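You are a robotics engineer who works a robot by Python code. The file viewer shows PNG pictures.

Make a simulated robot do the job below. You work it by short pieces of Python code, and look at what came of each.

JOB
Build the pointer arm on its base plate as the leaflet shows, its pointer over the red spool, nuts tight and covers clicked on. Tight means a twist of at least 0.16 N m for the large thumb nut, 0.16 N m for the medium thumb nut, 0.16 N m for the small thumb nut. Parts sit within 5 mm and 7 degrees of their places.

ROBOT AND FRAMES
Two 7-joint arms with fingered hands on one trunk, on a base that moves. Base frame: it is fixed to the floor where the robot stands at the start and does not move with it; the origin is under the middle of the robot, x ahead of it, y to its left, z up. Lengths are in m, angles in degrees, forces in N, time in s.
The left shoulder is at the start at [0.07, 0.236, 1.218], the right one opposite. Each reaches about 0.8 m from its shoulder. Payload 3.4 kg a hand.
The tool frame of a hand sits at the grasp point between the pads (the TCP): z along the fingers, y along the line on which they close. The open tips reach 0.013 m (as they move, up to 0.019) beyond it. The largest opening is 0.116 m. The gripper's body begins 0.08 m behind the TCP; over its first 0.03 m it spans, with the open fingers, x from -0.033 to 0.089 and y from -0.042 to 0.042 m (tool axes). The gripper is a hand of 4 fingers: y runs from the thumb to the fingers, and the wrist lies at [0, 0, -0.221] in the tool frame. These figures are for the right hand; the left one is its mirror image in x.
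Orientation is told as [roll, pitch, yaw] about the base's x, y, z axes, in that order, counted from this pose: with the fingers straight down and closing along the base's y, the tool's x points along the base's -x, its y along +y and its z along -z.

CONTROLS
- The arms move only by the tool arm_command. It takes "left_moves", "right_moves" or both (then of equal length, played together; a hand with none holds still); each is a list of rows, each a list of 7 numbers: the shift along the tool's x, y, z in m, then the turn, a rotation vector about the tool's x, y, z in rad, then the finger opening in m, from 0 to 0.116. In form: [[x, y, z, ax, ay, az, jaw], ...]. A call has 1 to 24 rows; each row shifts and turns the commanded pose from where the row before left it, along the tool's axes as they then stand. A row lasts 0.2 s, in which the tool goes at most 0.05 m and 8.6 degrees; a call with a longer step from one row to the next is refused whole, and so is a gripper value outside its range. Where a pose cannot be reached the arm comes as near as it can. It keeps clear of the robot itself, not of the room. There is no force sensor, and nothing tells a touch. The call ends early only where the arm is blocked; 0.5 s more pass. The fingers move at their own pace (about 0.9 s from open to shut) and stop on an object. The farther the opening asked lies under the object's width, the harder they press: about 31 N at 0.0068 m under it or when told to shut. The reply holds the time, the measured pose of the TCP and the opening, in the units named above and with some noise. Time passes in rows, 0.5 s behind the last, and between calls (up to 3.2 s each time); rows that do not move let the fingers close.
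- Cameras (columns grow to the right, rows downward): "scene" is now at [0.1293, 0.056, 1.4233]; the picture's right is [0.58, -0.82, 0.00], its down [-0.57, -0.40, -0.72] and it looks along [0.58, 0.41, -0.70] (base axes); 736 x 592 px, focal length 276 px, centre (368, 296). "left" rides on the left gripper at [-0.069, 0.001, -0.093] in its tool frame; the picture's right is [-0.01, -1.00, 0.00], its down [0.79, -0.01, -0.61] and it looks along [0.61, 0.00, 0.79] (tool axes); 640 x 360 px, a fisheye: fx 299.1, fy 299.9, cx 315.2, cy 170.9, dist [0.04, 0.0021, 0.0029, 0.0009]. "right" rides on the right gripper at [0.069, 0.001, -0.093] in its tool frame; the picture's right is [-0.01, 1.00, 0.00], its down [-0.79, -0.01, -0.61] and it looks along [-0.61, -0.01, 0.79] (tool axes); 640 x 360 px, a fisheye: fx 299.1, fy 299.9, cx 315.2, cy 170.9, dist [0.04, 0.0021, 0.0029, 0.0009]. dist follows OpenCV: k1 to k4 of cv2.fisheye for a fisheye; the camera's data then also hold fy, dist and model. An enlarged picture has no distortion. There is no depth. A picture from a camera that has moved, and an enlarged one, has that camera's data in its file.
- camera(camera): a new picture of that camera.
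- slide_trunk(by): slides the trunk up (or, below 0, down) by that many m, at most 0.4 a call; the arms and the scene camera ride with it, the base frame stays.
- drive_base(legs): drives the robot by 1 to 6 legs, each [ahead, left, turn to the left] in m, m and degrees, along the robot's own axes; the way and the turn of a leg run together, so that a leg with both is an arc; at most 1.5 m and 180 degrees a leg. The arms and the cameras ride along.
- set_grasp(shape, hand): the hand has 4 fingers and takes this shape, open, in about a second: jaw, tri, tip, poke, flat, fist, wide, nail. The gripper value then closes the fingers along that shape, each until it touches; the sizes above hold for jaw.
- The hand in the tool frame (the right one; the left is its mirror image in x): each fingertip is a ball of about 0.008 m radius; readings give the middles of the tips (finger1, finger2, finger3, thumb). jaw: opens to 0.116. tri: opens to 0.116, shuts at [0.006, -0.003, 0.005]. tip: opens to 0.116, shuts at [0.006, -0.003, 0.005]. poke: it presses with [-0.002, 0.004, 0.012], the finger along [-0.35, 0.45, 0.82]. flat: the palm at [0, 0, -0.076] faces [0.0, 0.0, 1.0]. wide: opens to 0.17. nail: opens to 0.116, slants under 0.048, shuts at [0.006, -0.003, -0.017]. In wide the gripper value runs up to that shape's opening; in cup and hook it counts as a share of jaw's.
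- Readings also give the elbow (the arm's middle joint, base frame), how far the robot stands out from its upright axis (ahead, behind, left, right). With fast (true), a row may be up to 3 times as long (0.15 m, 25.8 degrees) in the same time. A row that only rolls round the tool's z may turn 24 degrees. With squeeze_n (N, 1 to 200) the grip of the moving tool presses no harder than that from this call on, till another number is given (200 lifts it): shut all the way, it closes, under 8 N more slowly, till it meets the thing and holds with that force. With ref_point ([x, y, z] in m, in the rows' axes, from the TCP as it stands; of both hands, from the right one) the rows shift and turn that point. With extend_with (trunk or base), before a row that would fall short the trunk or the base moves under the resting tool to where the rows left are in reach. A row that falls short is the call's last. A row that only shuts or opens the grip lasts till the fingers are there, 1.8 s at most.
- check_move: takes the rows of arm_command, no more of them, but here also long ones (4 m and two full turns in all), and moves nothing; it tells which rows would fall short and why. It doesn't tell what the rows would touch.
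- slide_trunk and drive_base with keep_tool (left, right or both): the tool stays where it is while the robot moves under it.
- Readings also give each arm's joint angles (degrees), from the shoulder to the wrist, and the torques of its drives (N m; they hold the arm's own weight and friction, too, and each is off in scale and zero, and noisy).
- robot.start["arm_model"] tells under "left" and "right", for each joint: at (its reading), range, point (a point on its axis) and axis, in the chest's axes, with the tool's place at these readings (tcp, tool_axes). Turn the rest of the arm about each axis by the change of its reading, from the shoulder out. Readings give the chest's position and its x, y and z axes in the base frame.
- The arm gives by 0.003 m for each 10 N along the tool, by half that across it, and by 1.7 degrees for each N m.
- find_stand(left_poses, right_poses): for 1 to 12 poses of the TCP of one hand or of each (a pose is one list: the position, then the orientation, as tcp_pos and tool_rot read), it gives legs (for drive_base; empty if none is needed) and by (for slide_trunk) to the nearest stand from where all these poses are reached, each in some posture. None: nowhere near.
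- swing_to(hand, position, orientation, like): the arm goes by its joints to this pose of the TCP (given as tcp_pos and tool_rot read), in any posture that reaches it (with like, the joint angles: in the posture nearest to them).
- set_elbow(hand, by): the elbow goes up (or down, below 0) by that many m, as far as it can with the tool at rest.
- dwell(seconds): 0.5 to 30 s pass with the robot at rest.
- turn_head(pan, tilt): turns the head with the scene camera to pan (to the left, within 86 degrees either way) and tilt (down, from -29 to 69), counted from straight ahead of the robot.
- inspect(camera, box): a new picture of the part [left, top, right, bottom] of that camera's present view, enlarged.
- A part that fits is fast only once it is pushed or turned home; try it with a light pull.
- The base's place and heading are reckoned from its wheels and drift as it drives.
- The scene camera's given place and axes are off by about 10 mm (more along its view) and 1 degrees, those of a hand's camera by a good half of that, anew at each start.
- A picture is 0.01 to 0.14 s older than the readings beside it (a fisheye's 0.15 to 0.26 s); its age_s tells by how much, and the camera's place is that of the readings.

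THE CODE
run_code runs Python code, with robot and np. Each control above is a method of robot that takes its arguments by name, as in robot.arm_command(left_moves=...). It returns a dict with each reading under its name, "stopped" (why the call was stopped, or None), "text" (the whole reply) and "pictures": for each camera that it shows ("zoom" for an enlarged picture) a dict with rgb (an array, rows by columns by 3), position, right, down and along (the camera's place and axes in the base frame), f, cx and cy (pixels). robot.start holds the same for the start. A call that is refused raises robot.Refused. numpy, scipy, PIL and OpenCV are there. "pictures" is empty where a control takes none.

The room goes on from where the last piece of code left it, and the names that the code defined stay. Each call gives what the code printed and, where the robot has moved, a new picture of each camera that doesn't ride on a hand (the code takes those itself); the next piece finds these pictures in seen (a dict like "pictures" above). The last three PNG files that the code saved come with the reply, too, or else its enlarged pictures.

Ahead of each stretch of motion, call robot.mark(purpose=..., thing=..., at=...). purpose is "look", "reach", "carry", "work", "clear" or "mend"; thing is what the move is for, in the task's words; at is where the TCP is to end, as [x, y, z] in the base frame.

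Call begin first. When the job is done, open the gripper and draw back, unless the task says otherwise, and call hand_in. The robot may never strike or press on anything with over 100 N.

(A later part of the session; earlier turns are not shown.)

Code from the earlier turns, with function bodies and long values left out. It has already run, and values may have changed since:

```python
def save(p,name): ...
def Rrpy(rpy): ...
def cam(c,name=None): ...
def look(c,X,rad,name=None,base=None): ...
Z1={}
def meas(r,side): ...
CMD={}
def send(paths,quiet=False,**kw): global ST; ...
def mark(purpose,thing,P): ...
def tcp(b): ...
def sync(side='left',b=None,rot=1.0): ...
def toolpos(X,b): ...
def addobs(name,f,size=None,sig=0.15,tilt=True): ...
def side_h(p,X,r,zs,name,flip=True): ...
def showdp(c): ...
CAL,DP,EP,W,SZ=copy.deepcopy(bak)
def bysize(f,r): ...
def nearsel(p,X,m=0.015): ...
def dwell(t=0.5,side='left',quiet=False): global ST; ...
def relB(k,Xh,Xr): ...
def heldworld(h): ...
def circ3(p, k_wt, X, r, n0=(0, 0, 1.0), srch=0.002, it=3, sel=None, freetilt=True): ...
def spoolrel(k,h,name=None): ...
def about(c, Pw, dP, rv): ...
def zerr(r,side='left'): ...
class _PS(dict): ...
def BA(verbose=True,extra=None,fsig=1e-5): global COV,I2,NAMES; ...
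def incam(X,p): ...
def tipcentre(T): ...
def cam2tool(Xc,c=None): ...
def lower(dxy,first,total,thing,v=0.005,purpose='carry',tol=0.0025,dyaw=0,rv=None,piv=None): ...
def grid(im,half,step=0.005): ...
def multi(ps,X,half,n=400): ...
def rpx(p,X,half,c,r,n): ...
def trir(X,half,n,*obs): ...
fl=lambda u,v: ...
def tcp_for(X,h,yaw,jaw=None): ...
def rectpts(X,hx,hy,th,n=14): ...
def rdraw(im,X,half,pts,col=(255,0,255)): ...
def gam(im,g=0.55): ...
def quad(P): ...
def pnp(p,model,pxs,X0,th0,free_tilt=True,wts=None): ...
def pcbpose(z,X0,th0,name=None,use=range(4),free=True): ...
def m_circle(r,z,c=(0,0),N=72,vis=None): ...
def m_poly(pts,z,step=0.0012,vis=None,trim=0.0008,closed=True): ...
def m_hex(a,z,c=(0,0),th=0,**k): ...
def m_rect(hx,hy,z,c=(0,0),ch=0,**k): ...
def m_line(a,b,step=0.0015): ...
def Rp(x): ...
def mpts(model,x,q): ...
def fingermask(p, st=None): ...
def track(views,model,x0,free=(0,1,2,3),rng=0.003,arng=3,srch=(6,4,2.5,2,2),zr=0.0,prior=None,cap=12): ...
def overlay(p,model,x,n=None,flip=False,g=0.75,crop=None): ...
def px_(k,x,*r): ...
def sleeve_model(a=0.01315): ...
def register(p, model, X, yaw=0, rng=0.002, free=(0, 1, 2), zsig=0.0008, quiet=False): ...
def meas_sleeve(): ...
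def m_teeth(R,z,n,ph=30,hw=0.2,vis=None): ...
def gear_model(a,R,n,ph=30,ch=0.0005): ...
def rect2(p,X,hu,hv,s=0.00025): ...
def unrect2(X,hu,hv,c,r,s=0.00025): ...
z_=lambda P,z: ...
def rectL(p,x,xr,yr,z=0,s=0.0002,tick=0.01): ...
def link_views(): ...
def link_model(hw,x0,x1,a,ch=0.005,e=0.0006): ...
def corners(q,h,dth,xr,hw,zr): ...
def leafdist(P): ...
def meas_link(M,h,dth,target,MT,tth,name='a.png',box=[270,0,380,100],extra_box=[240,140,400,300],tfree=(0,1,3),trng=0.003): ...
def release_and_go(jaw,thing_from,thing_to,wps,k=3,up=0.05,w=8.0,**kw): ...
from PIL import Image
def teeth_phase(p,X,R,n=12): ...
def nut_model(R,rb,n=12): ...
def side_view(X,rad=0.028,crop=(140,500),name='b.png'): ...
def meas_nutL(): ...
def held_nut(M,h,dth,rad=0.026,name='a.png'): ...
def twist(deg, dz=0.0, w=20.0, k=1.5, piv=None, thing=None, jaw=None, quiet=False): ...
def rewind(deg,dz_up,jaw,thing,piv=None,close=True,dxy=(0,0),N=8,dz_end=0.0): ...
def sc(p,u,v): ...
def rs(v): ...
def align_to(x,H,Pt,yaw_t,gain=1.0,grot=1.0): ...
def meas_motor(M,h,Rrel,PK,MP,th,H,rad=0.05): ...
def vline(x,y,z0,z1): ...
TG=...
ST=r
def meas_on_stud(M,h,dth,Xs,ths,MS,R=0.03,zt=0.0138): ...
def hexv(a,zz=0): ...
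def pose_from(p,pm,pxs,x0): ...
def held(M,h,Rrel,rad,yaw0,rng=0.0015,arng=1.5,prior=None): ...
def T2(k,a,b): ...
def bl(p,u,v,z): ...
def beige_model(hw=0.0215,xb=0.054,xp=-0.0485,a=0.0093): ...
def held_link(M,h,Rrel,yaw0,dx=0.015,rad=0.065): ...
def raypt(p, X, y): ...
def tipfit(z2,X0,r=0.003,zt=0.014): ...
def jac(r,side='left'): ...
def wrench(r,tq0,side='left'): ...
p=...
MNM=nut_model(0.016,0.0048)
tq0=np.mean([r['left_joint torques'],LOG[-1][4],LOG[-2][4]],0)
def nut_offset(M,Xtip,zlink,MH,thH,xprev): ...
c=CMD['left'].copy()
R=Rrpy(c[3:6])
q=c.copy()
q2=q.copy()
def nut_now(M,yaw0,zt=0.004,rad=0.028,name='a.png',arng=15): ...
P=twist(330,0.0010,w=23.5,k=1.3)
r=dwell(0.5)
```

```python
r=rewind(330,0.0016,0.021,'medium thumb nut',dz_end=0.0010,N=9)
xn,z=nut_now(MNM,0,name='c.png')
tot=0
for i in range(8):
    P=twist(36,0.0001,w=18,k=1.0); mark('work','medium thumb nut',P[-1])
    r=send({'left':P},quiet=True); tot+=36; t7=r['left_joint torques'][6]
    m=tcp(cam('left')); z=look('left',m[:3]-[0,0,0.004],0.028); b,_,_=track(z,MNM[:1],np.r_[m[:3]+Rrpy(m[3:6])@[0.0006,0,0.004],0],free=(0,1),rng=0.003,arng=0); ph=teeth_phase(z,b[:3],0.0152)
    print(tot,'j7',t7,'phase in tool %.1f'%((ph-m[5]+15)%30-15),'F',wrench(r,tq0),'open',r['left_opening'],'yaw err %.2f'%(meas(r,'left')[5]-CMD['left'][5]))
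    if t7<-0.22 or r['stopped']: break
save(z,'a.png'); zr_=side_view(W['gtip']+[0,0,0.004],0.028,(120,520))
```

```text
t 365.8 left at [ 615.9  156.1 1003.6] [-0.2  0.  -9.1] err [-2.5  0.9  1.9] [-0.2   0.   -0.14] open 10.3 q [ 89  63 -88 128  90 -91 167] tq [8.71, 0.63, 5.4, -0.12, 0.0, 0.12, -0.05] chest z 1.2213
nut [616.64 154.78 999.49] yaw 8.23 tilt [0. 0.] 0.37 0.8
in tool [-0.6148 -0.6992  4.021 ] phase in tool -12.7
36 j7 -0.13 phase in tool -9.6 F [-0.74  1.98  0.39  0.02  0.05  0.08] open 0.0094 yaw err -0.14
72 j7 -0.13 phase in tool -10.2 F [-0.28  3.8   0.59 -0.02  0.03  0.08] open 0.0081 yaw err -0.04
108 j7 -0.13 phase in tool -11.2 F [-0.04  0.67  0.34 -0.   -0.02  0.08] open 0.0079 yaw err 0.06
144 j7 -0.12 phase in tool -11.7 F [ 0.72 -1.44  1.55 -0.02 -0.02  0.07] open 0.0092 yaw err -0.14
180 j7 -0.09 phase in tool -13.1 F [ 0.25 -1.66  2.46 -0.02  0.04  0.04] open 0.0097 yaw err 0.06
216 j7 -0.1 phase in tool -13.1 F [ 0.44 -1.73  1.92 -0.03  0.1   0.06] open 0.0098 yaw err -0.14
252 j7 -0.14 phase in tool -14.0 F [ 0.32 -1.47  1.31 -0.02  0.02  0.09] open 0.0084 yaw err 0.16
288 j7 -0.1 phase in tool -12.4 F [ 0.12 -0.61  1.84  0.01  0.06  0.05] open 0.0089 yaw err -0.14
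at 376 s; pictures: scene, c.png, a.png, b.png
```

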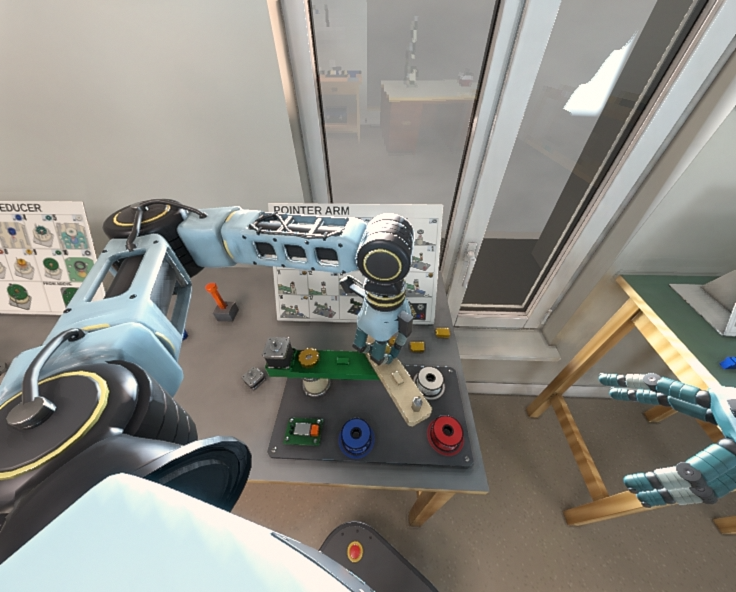

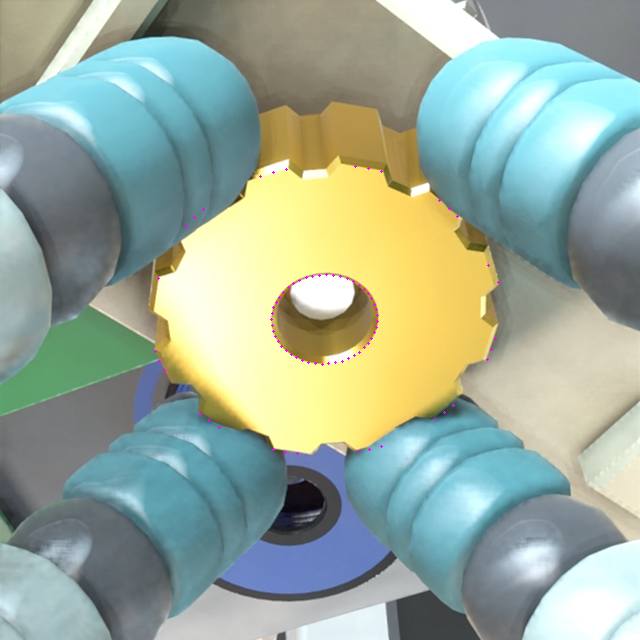

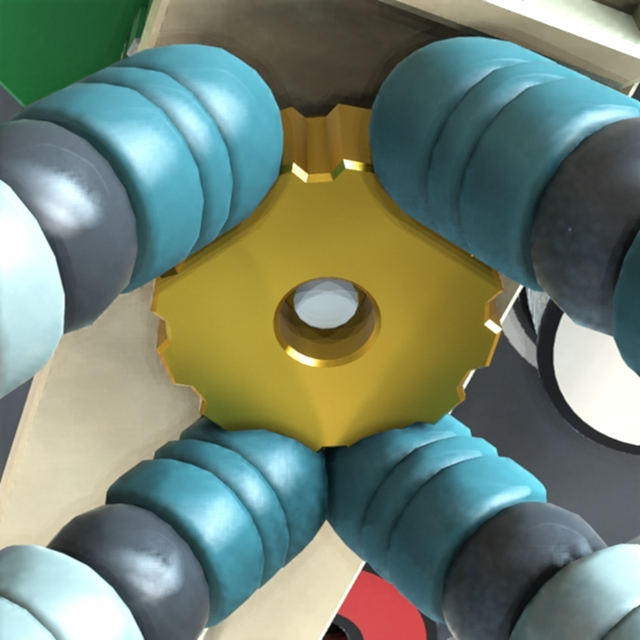

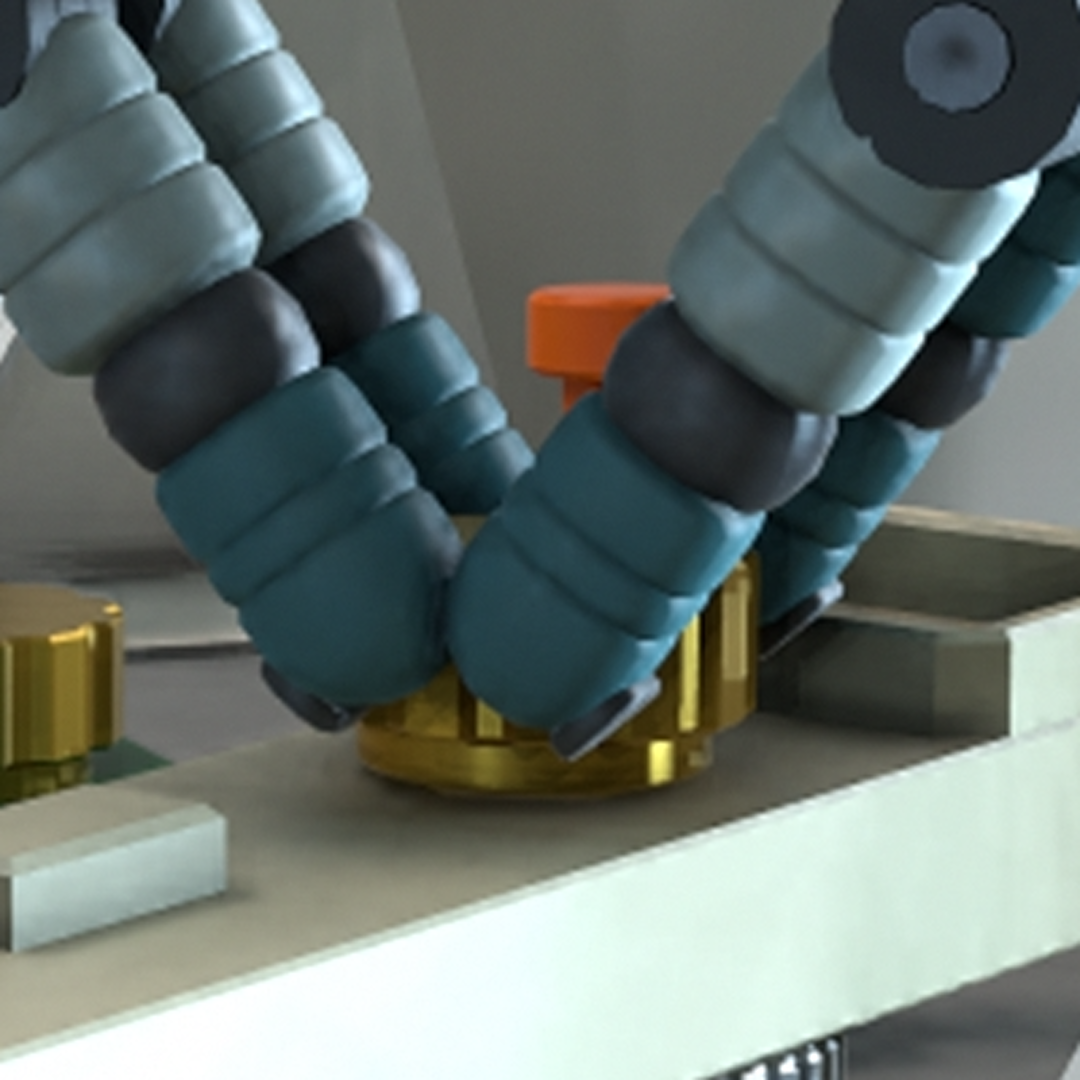

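```python
def tight_steps(n,deg,M,thing,dz=0.00005,piv=None,lim=-0.22,w=18,h=(0.0006,0,0.004),Rph=0.0152,**kw):
    for i in range(n):
        P=twist(deg,dz,w=w,k=1.0,piv=piv); mark('work',thing,P[-1])
        r=send({'left':P},quiet=True,**kw); t7=r['left_joint torques'][6]
        m=tcp(cam('left')); X=m[:3]+Rrpy(m[3:6])@np.array(h); z=look('left',X,0.028); b,_,_=track(z,M[:1],np.r_[X,0],free=(0,1),rng=0.003,arng=0); ph=teeth_phase(z,b[:3],Rph)
        print((i+1)*deg,'j7',r['left_joint angles'][6],t7,'phase in tool %.1f world %.1f'%((ph-m[5]+15)%30-15,ph),'F',wrench(r,tq0),'open',r['left_opening'],'yaw err %.2f'%(meas(r,'left')[5]-CMD['left'][5]))
        if t7<lim or r['stopped']: break
    save(z,'a.png'); return r
r=tight_steps(2,22,MNM,'medium thumb nut')
zr_=side_view(W['gtip']+[0,0,0.004],0.028,(120,520))
```

```text
22 j7 -143.7 -0.15 phase in tool -13.6 world -2.9 F [-1.28  1.1   0.79 -0.02 -0.01  0.1 ] open 0.0089 yaw err -0.14
44 j7 -165.4 -0.13 phase in tool -11.7 world 7.2 F [-0.73  1.64 -0.16 -0.01 -0.03  0.08] open 0.0091 yaw err -0.14
at 378 s; pictures: scene, a.png, b.png
```

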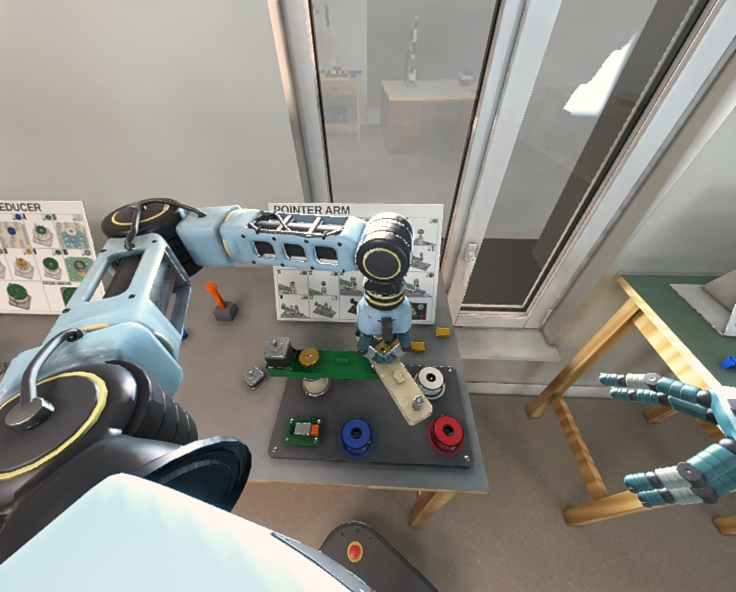

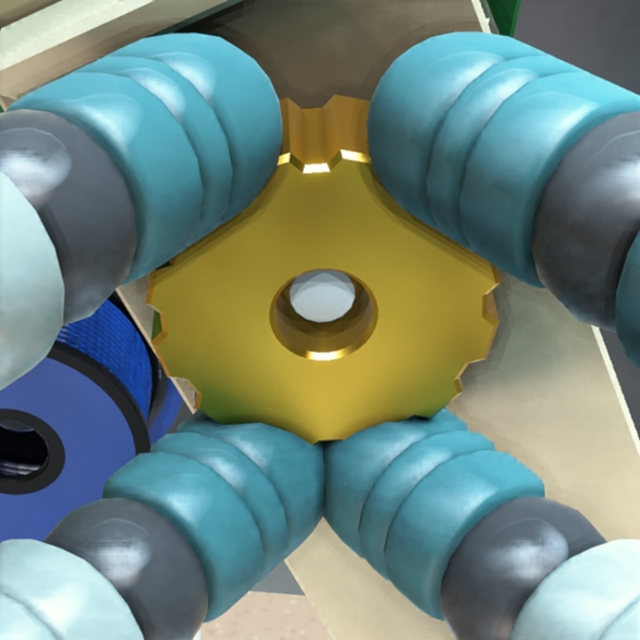

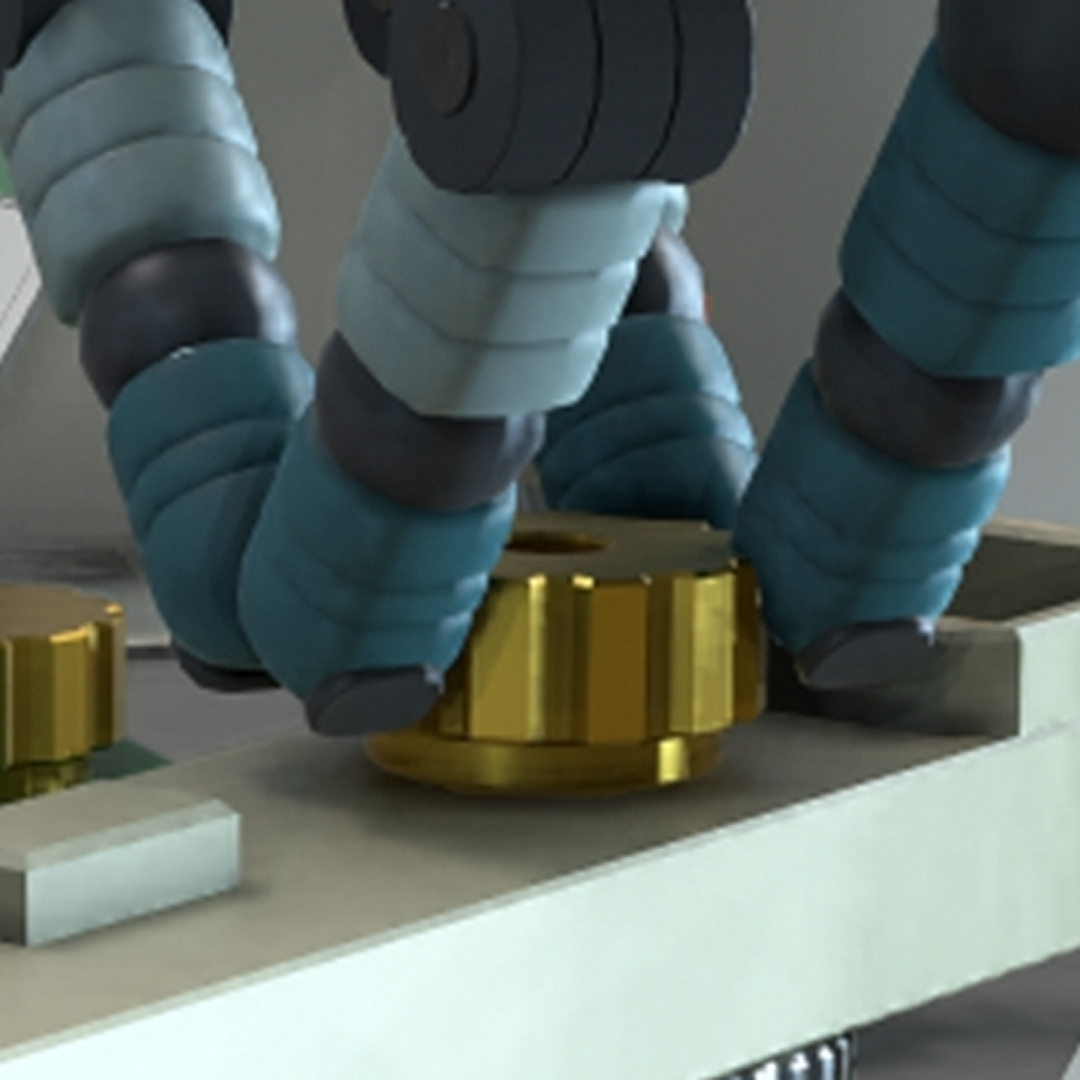

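```python
r=rewind(240,0.0012,0.021,'medium thumb nut',dz_end=0.0014,N=10,dxy=(-0.0003,0.0002))
xn,z=nut_now(MNM,0,name='c.png')
r=tight_steps(7,30,MNM,'medium thumb nut',lim=-0.22)
zr_=side_view(W['gtip']+[0,0,0.004],0.028,(120,520))
```

```text
t 383.5 left at [ 620.3  154.3 1002.7] [   0.2   -0.1 -101.2] err [ 2.2 -1.1  2.1] [ 0.2  -0.1  -0.24] open 5.4 q [ 90  63 -89 128  90 -91  74] tq [8.94, 0.68, 5.08, -0.44, -0.01, -0.38, -0.08] chest z 1.2218
nut [619.91 157.25 998.38] yaw 7.81 tilt [0. 0.] 0.45 0.77
in tool [2.8716 1.6029 2.7639] phase in tool -11.0
30 j7 44.3 -0.12 phase in tool -8.4 world 10.5 F [-1.32 -0.88  3.17  0.02 -0.02  0.07] open 0.0053 yaw err -0.04
60 j7 14.5 -0.09 phase in tool -5.4 world 13.6 F [-0.65  1.62  2.2  -0.02  0.08  0.05] open 0.005 yaw err -0.24
90 j7 -15.3 -0.16 phase in tool -6.2 world 12.7 F [-0.12  1.25  0.14  0.02  0.04  0.11] open 0.005 yaw err -0.04
120 j7 -45.6 -0.16 phase in tool -6.3 world 12.7 F [-1.89  5.42 -1.   -0.02 -0.03  0.11] open 0.0055 yaw err -0.04
150 j7 -75.8 -0.1 phase in tool -3.6 world -14.7 F [-1.27  3.74  0.39  0.02  0.04  0.05] open 0.0054 yaw err -0.14
180 j7 -104.9 -0.27 phase in tool 5.4 world -5.1 F [-1.88  3.76  0.91 -0.03  0.08  0.23] open 0.0047 yaw err 0.46
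at 391 s; pictures: scene, c.png, a.png, b.png
```

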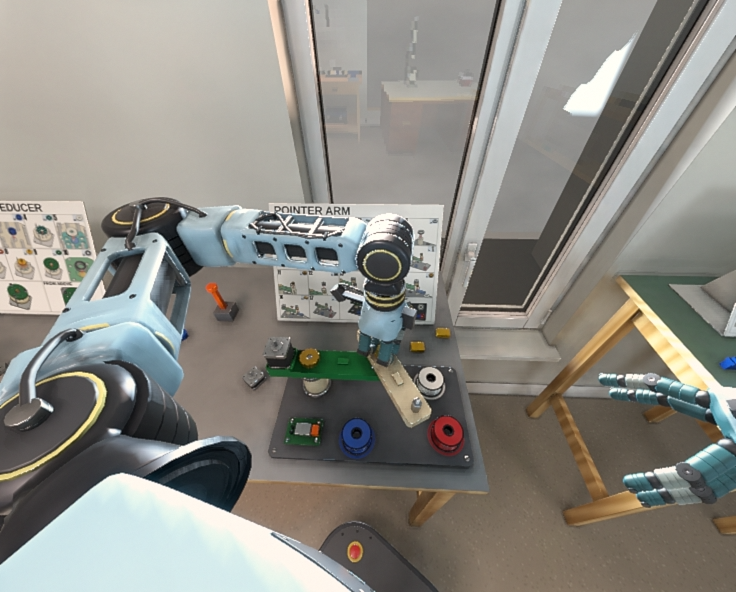

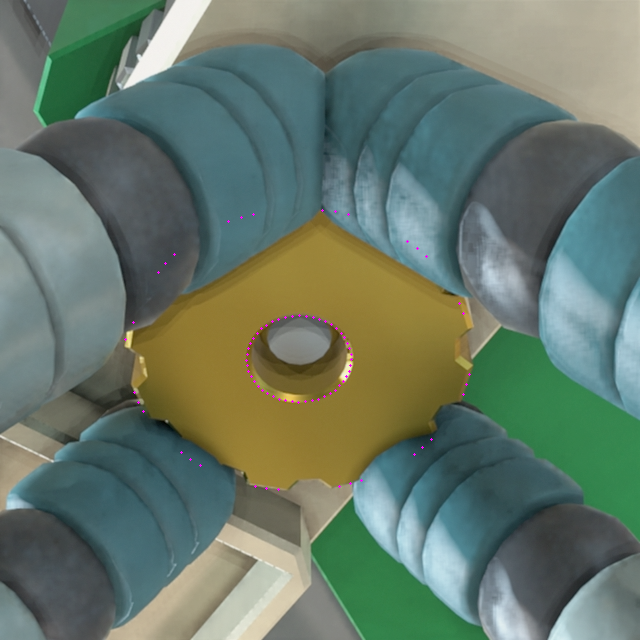

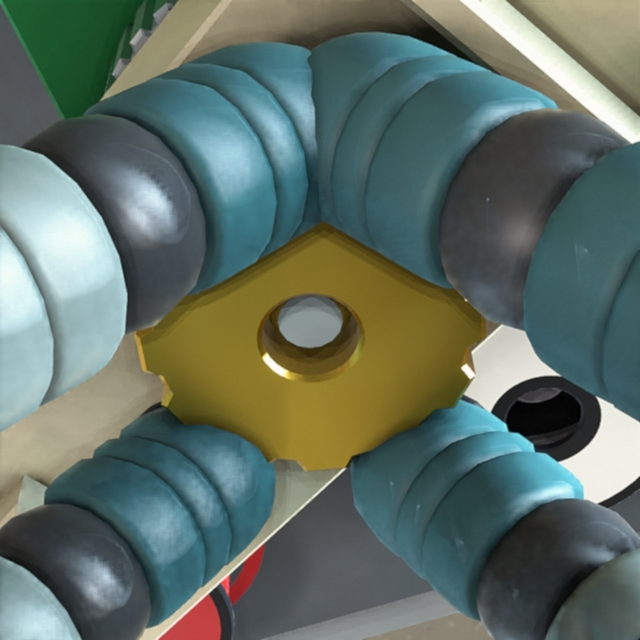

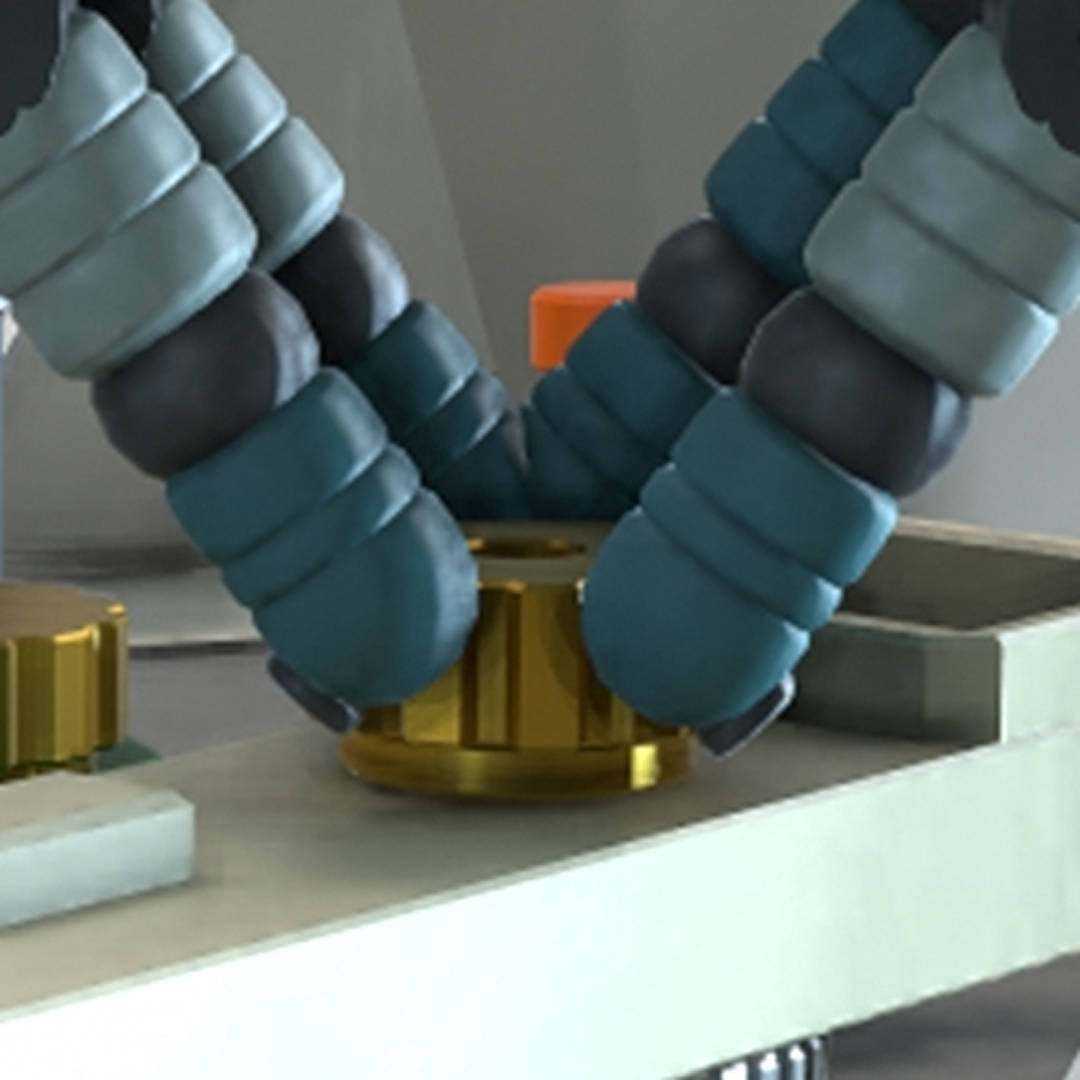

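```python
r=tight_steps(3,12,MNM,'medium thumb nut',lim=-0.43,w=12,dz=0.0001)
zr_=side_view(W['gtip']+[0,0,0.004],0.028,(120,520)); print(r['left_fingertips'])
```

```text
12 j7 -117.2 -0.27 phase in tool 10.9 world -12.1 F [-2.78  3.23  0.26 -0.02 -0.03  0.22] open 0.0033 yaw err 0.16
24 j7 -129.1 -0.38 phase in tool -2.3 world -6.8 F [-2.71  1.33  0.88 -0.03  0.01  0.33] open 0.0018 yaw err 0.46
36 j7 -141.4 -0.23 phase in tool 9.8 world -7.2 F [-1.93  0.64  2.   -0.02  0.06  0.19] open 0.0017 yaw err 0.06
[[-0.0201, 0.0075, 0.004], [0.0193, 0.004, -0.0002], [0.0195, -0.008, 0.003], [-0.0206, -0.0004, 0.0008]]
at 394 s; pictures: scene, a.png, b.png
```

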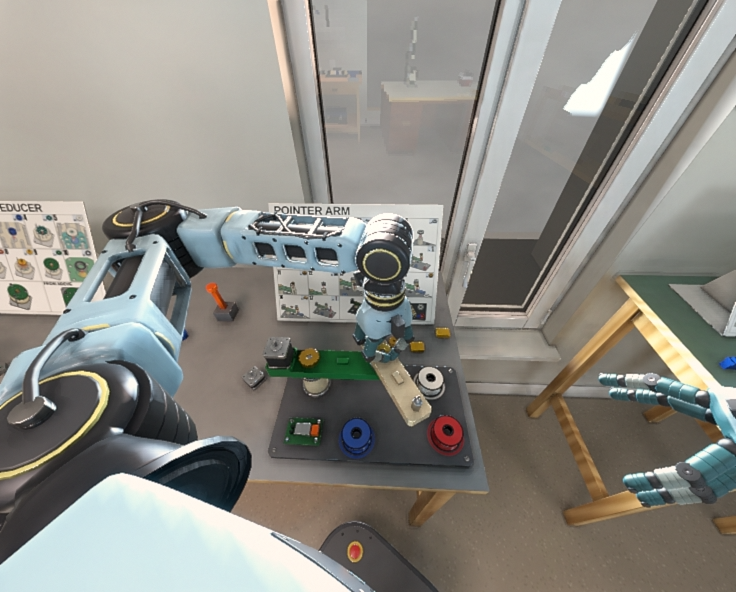

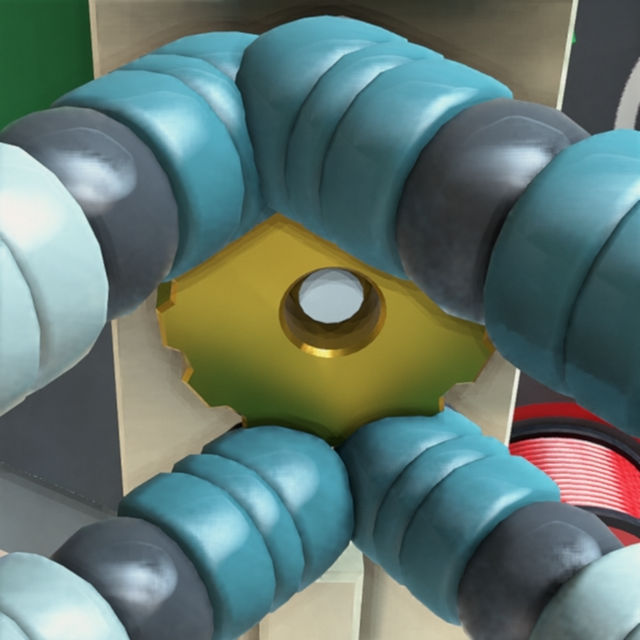

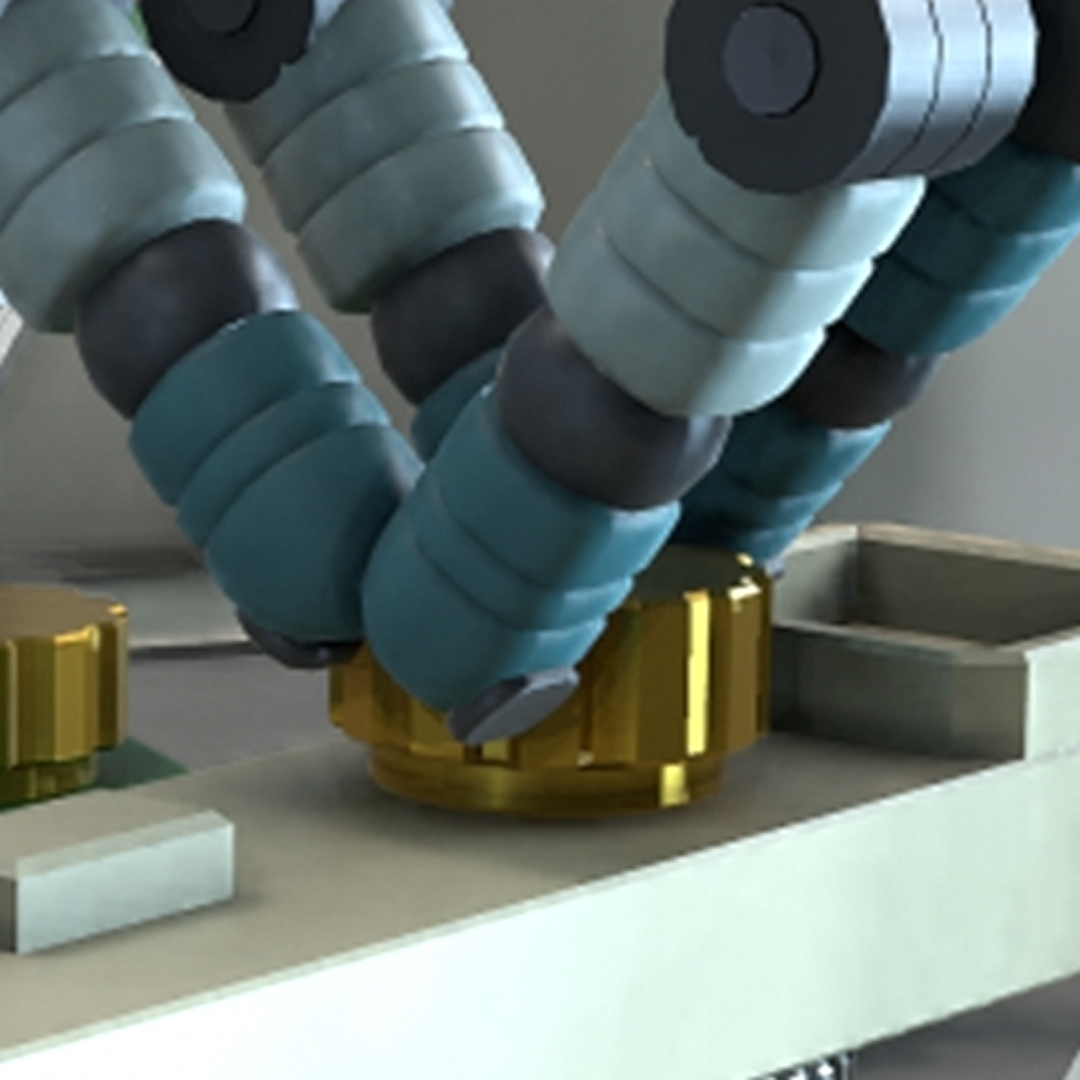

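```python
import inspect as _I
print(CMD, ST if 'ST' in globals() else None)
names=['twist','rewind','tight_steps','lower','release_and_go','send','go','grip','dwell','path','torows','check','tcp_for','about','pose','mark','wrench','side_view','look','track','overlay','held','nut_now','nut_offset','meas_motor','align_to','held_link','cam','zoom','tcp','toolpos','meas']
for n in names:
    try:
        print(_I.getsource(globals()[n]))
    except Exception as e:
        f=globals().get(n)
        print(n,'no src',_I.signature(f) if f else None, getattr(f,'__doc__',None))
```

```text
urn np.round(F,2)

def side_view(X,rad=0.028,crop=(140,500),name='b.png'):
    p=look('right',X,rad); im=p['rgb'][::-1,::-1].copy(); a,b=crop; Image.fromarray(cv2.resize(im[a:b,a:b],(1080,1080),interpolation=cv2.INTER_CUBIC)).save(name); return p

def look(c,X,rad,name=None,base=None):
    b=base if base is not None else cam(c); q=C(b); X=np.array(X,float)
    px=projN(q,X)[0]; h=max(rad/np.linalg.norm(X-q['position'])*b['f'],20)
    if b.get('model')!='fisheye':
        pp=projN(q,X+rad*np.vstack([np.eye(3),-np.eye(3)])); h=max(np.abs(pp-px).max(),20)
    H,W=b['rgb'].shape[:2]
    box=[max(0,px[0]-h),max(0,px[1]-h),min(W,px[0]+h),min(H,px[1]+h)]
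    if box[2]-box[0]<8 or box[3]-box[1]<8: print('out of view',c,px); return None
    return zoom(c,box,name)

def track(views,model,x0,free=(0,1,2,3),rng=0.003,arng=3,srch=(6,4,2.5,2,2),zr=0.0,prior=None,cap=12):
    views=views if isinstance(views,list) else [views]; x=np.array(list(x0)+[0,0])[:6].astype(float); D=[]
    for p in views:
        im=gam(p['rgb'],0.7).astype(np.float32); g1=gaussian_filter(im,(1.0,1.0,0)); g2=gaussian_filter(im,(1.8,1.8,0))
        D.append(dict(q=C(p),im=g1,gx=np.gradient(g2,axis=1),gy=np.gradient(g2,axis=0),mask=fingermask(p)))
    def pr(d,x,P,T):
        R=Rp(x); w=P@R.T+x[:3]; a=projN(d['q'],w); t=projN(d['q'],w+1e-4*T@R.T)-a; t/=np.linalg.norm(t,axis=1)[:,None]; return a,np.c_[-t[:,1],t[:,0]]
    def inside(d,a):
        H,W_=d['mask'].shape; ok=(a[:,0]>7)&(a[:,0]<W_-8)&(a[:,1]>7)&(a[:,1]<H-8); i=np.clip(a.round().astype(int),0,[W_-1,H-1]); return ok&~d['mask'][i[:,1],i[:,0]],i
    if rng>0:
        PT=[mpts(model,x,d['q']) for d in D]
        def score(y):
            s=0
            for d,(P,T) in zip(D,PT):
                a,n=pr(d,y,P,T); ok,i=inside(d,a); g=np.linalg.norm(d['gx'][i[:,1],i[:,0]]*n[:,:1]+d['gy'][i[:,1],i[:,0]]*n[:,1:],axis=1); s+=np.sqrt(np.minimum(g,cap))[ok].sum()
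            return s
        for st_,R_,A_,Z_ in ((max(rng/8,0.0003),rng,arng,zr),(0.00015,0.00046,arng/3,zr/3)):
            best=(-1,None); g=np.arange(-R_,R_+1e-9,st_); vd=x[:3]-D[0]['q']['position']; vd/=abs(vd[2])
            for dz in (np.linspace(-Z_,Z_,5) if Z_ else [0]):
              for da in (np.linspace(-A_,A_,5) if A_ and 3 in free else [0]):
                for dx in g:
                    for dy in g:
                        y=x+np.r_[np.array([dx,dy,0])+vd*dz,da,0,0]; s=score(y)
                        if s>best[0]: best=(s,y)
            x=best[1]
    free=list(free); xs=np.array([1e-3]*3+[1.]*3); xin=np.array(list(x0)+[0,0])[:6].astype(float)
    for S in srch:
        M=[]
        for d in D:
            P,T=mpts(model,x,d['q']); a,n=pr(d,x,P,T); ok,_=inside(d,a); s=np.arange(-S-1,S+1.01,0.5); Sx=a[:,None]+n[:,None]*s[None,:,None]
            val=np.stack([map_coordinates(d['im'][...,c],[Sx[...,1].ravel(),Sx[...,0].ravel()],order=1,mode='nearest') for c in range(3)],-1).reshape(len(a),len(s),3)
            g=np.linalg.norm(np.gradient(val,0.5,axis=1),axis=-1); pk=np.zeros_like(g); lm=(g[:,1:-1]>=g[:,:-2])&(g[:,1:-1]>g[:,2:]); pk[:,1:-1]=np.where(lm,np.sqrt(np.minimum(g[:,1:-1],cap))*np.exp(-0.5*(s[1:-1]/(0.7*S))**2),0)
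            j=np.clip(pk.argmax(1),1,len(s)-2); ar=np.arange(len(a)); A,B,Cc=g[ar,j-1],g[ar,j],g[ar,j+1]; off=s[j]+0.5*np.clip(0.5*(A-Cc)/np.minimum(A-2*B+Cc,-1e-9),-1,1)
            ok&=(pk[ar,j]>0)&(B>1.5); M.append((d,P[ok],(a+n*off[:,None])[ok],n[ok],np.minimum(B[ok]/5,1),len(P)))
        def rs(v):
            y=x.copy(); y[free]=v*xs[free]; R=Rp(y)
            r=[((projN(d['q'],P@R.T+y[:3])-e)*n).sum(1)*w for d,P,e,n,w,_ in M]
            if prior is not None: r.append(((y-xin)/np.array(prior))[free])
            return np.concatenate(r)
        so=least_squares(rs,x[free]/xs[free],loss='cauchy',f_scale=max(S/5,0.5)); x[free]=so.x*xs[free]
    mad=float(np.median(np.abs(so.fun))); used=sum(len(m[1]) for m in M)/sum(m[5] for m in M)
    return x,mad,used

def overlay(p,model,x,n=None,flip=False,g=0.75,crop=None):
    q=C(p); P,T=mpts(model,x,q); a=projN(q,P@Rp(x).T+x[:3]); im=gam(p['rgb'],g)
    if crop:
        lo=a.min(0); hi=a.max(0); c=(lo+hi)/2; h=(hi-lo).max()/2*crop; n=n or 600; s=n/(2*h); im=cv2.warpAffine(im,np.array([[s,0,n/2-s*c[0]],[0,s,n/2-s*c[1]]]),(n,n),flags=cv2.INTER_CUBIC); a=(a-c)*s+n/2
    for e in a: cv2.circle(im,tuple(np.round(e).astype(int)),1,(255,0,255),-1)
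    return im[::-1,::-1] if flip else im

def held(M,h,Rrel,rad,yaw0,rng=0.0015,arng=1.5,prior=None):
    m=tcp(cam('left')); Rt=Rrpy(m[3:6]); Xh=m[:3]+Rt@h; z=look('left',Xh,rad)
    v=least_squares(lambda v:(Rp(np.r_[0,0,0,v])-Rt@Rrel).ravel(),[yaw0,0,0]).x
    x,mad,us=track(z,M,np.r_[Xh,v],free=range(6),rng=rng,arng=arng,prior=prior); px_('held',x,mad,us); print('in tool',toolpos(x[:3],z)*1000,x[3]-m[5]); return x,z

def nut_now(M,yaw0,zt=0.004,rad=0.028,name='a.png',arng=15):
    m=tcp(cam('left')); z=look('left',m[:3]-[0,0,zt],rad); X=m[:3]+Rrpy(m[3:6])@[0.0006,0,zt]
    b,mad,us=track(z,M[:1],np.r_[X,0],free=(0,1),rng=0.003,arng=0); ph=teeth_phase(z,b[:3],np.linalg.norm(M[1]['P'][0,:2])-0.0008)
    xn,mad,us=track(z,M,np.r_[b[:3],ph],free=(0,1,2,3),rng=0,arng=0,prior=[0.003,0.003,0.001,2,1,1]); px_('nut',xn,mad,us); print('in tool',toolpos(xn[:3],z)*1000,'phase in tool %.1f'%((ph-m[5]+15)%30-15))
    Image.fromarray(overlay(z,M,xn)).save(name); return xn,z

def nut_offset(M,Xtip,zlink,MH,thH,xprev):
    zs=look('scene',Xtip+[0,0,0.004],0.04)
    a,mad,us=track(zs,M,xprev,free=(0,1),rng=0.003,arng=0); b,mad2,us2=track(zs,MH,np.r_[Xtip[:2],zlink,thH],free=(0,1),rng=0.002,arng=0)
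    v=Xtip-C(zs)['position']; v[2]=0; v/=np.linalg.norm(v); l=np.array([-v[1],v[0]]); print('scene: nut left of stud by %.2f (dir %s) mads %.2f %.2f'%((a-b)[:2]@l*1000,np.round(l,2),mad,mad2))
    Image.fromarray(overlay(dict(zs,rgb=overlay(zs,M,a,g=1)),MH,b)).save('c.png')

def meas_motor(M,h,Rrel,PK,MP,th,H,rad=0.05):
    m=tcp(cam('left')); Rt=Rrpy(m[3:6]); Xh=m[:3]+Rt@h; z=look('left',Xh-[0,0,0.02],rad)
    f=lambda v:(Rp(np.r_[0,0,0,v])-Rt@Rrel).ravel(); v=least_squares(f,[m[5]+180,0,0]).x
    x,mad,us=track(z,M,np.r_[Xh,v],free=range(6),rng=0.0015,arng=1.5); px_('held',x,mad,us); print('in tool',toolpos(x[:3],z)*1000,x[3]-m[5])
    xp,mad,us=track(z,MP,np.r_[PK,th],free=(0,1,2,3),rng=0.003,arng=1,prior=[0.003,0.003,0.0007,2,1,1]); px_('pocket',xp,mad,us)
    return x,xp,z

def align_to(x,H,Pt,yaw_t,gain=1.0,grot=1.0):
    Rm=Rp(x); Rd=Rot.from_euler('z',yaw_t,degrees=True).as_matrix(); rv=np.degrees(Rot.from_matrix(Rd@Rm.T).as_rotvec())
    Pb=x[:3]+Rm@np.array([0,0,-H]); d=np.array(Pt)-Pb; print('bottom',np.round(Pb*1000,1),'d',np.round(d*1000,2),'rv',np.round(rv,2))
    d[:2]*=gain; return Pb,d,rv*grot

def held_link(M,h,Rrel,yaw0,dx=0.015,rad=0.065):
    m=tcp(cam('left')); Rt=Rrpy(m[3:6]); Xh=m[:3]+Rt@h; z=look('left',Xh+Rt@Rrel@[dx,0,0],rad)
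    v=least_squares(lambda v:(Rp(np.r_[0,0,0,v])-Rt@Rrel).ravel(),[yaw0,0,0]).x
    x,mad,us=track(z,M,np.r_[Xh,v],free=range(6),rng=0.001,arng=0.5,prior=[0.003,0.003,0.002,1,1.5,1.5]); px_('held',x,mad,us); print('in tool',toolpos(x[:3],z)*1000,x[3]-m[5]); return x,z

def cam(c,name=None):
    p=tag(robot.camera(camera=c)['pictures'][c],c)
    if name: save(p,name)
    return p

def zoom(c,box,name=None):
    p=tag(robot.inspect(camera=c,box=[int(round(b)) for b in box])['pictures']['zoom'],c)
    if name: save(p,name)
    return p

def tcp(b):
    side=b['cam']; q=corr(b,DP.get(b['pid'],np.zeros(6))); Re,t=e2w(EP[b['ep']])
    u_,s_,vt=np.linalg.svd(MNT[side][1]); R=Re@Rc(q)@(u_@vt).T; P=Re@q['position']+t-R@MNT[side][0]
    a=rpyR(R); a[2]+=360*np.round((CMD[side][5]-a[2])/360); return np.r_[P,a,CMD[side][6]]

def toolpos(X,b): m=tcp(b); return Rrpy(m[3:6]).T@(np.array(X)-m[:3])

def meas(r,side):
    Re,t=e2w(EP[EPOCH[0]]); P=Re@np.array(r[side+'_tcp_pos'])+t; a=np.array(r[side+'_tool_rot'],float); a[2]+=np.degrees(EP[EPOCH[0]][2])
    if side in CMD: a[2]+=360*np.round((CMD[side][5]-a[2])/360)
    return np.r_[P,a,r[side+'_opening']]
at 394 s; pictures: none, as the robot has not moved
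```

```python
for k,v in W.items():
    try: print(k,np.round(np.array(v,float)*1000,1))
    except Exception as e: print(k,v)
print({k:np.round(v,3) for k,v in TG.items()})
print(sorted(Z1.keys()))
p=cam('left','a.png'); print(tcp(p)); 
s=side_view(W['gtip'],0.04,(0,640),'b.png')
z=look('left',W['gtip'],0.035,'c.png')
```

```text
spB [403.3 532.2 879.4]
spW [370.7 626.3 879.4]
spR [354.6 696.5 879.4]
pegB [504.4 175.6 868. ]
pegR [554.1  12.5 868. ]
pegW [651.9  56.  868. ]
sleeve [437.8 686.9 905.2]
btn [398.6 427.4 868. ]
ringB [502.4 176.6 859.5]
ringR [551.8  13.6 859.6]
ringW [649.9  56.6 859.5]
heldB [404.7 532.7 880.5]
h1 [474.3 377.3 851. ]
plB [502.2 176.3 889.5]
plW [649.4  57.  889.5]
sock [624.4 235.5 867.2]
plR [551.6  14.3 889.5]
can [477.3 409.2 862.6]
h0 [504.7 392.9 851. ]
h2 [479.8 440.9 851. ]
h3 [449.5 425.3 851. ]
p0 [508.7 256.3 873.2]
p1 [475.6 248.7 873.2]
p2 [496.7 308.8 873.2]
p3 [463.5 301.1 873.2]
collar [585.4 293.1 869.7]
stud0 [585.4 293.1 969.9]
hex0 [585.1 293.1 953.7]
gHole [805.  656.6 869.3]
nutL [700.5 267.9 865.3]
motL [683.9 775.3 893.5]
pkL [573.  348.2 954.6]
gearM [486.3 583.9 859.5]
gstud [619.2 156.5 981.7]
bhole [713.5 381.9 867.3]
nutM [720.6 204.6 865.3]
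nutS [740.5 153.7 865.3]
gtip [619.4 156.3 995.7]
Traceback (most recent call last):
  File "code205", line 4, in <module>
    print({k:np.round(v,3) for k,v in TG.items()})
             ~~~~~~~~^^^^^
ValueError: setting an array element with a sequence. The requested array has an inhomogeneous shape after 1 dimensions. The detected shape was (2,) + inhomogeneous part.
at 394 s; pictures: none, as the robot has not moved
```

```python
for k,v in TG.items(): print(k,v)
print(sorted(Z1.keys()))
p=cam('left','a.png'); print(tcp(p)); 
s=side_view(W['gtip'],0.04,(0,640),'b.png')
z=look('left',W['gtip'],0.035,'c.png')
print(s['rgb'].shape)
```

```text
nutM ([0.72, 0.204, 0.865], 0.025)
nutS ([0.742, 0.152, 0.865], 0.025)
cov1 ([0.745, 0.095, 0.86], 0.028)
cov2 ([0.8, 0.037, 0.86], 0.028)
motS ([0.565, 0.436, 0.878], 0.035)
gearS ([0.509, 0.729, 0.86], 0.025)
blue ([0.595, 0.71, 0.865], 0.06)
ptr ([0.7143, 0.6148, 0.92], 0.06)
beige ([0.705, 0.41, 0.868], 0.1)
bhole ([0.712, 0.381, 0.868], 0.035)
bstud ([0.687, 0.488, 0.885], 0.035)
bpock ([0.723, 0.333, 0.87], 0.035)
gstud ([0.619, 0.157, 0.975], 0.03)
[('beige', 'RB'), ('beige', 'S20'), ('beige', 'SB'), ('beige', 'SC'), ('beige', 'right'), ('beige', 'scene'), ('beigeHex', 'L17'), ('bhole', 'RB'), ('bhole', 'SB'), ('bhole', 'SC'), ('blue', 'RB'), ('blue', 'S20'), ('blue', 'SB'), ('blue', 'right'), ('blue', 'scene'), ('bpock', 'RB'), ('bpock', 'SB'), ('bpock', 'SC'), ('bstud', 'RB'), ('bstud', 'SB'), ('bstud', 'SC'), ('btn', 'left'), ('btn', 'scene'), ('collar', 'L12'), ('cov1', 'RB'), ('cov1', 'S20'), ('cov1', 'SB'), ('cov1', 'SC'), ('cov1', 'right'), ('cov1', 'scene'), ('cov2', 'RB'), ('cov2', 'S20'), ('cov2', 'SB'), ('cov2', 'SC'), ('cov2', 'right'), ('cov2', 'scene'), ('gearL', 'L10'), ('gearL', 'right'), ('gearL', 'scene'),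 ('gearM', 'S20'), ('gearM', 'left'), ('gearM', 'right'), ('gearM', 'scene'), ('gearS', 'RB'), ('gearS', 'SB'), ('gearS', 'left'), ('gearS', 'right'), ('gearS', 'scene'), ('green', 'right'), ('green', 'scene'), ('gstud', 'RB'), ('gstud', 'SB'), ('motL', 'L20'), ('motL', 'S20'), ('motL', 'right'), ('motL', 'scene'), ('motS', 'L10'), ('motS', 'RB'), ('motS', 'S20'), ('motS', 'SB'), ('motS', 'right'), ('motS', 'scene'), ('nutL', 'L11'), ('nutL', 'L18'), ('nutL', 'L22'), ('nutL', 'R22'), ('nutL', 'S20'), ('nutL', 'right'), ('nutL', 'scene'), ('nutM', 'RB'), ('nutM', 'S20'), ('nutM', 'SB'), ('nutM', 'SC'), ('nutM', 'right'), ('nutM', 'scene'), ('nutS', 'RB'), ('nutS', 'S20'), ('nutS', 'SB'), ('nutS', 'SC'), ('nutS', 'right'), ('nutS', 'scene'), ('pcb', 'L10'), ('pcb', 'L13'), ('pcb', 'left'), ('pcb', 'right'), ('pcb', 'scene'), ('pegB', 'left'), ('pegB', 'right'), ('pegB', 'scene'), ('pegR', 'left'), ('pegR', 'right'), ('pegR', 'scene'), ('pegW', 'right'), ('pegW', 'scene'), ('pins', 'R13'), ('pins', 'S13'), ('pins', 'left'), ('pins', 'scene'), ('post', 'L9'), ('postTop', 'right'), ('postTop', 'scene'), ('ptr', 'L20'), ('ptr', 'RB'), ('ptr', 'S20'), ('ptr', 'SB'), ('ptr', 'right'), ('ptr', 'scene'), ('sleeve', 'L8'), ('sleeve', 'left'), ('sleeve', 'right'), ('sleeve', 'scene'), ('sock', 'right'), ('sock', 'scene'), ('spB', 'left'), ('spB', 'scene'), ('spR', 'left'), ('spR', 'scene'), ('spW', 'left'), ('spW', 'scene')]
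[   0.6176    0.1565    1.0034   -0.2978    0.1102 -316.9594    0.    ]
(640, 640, 3)
at 394 s; pictures: a.png, b.png, c.png
```

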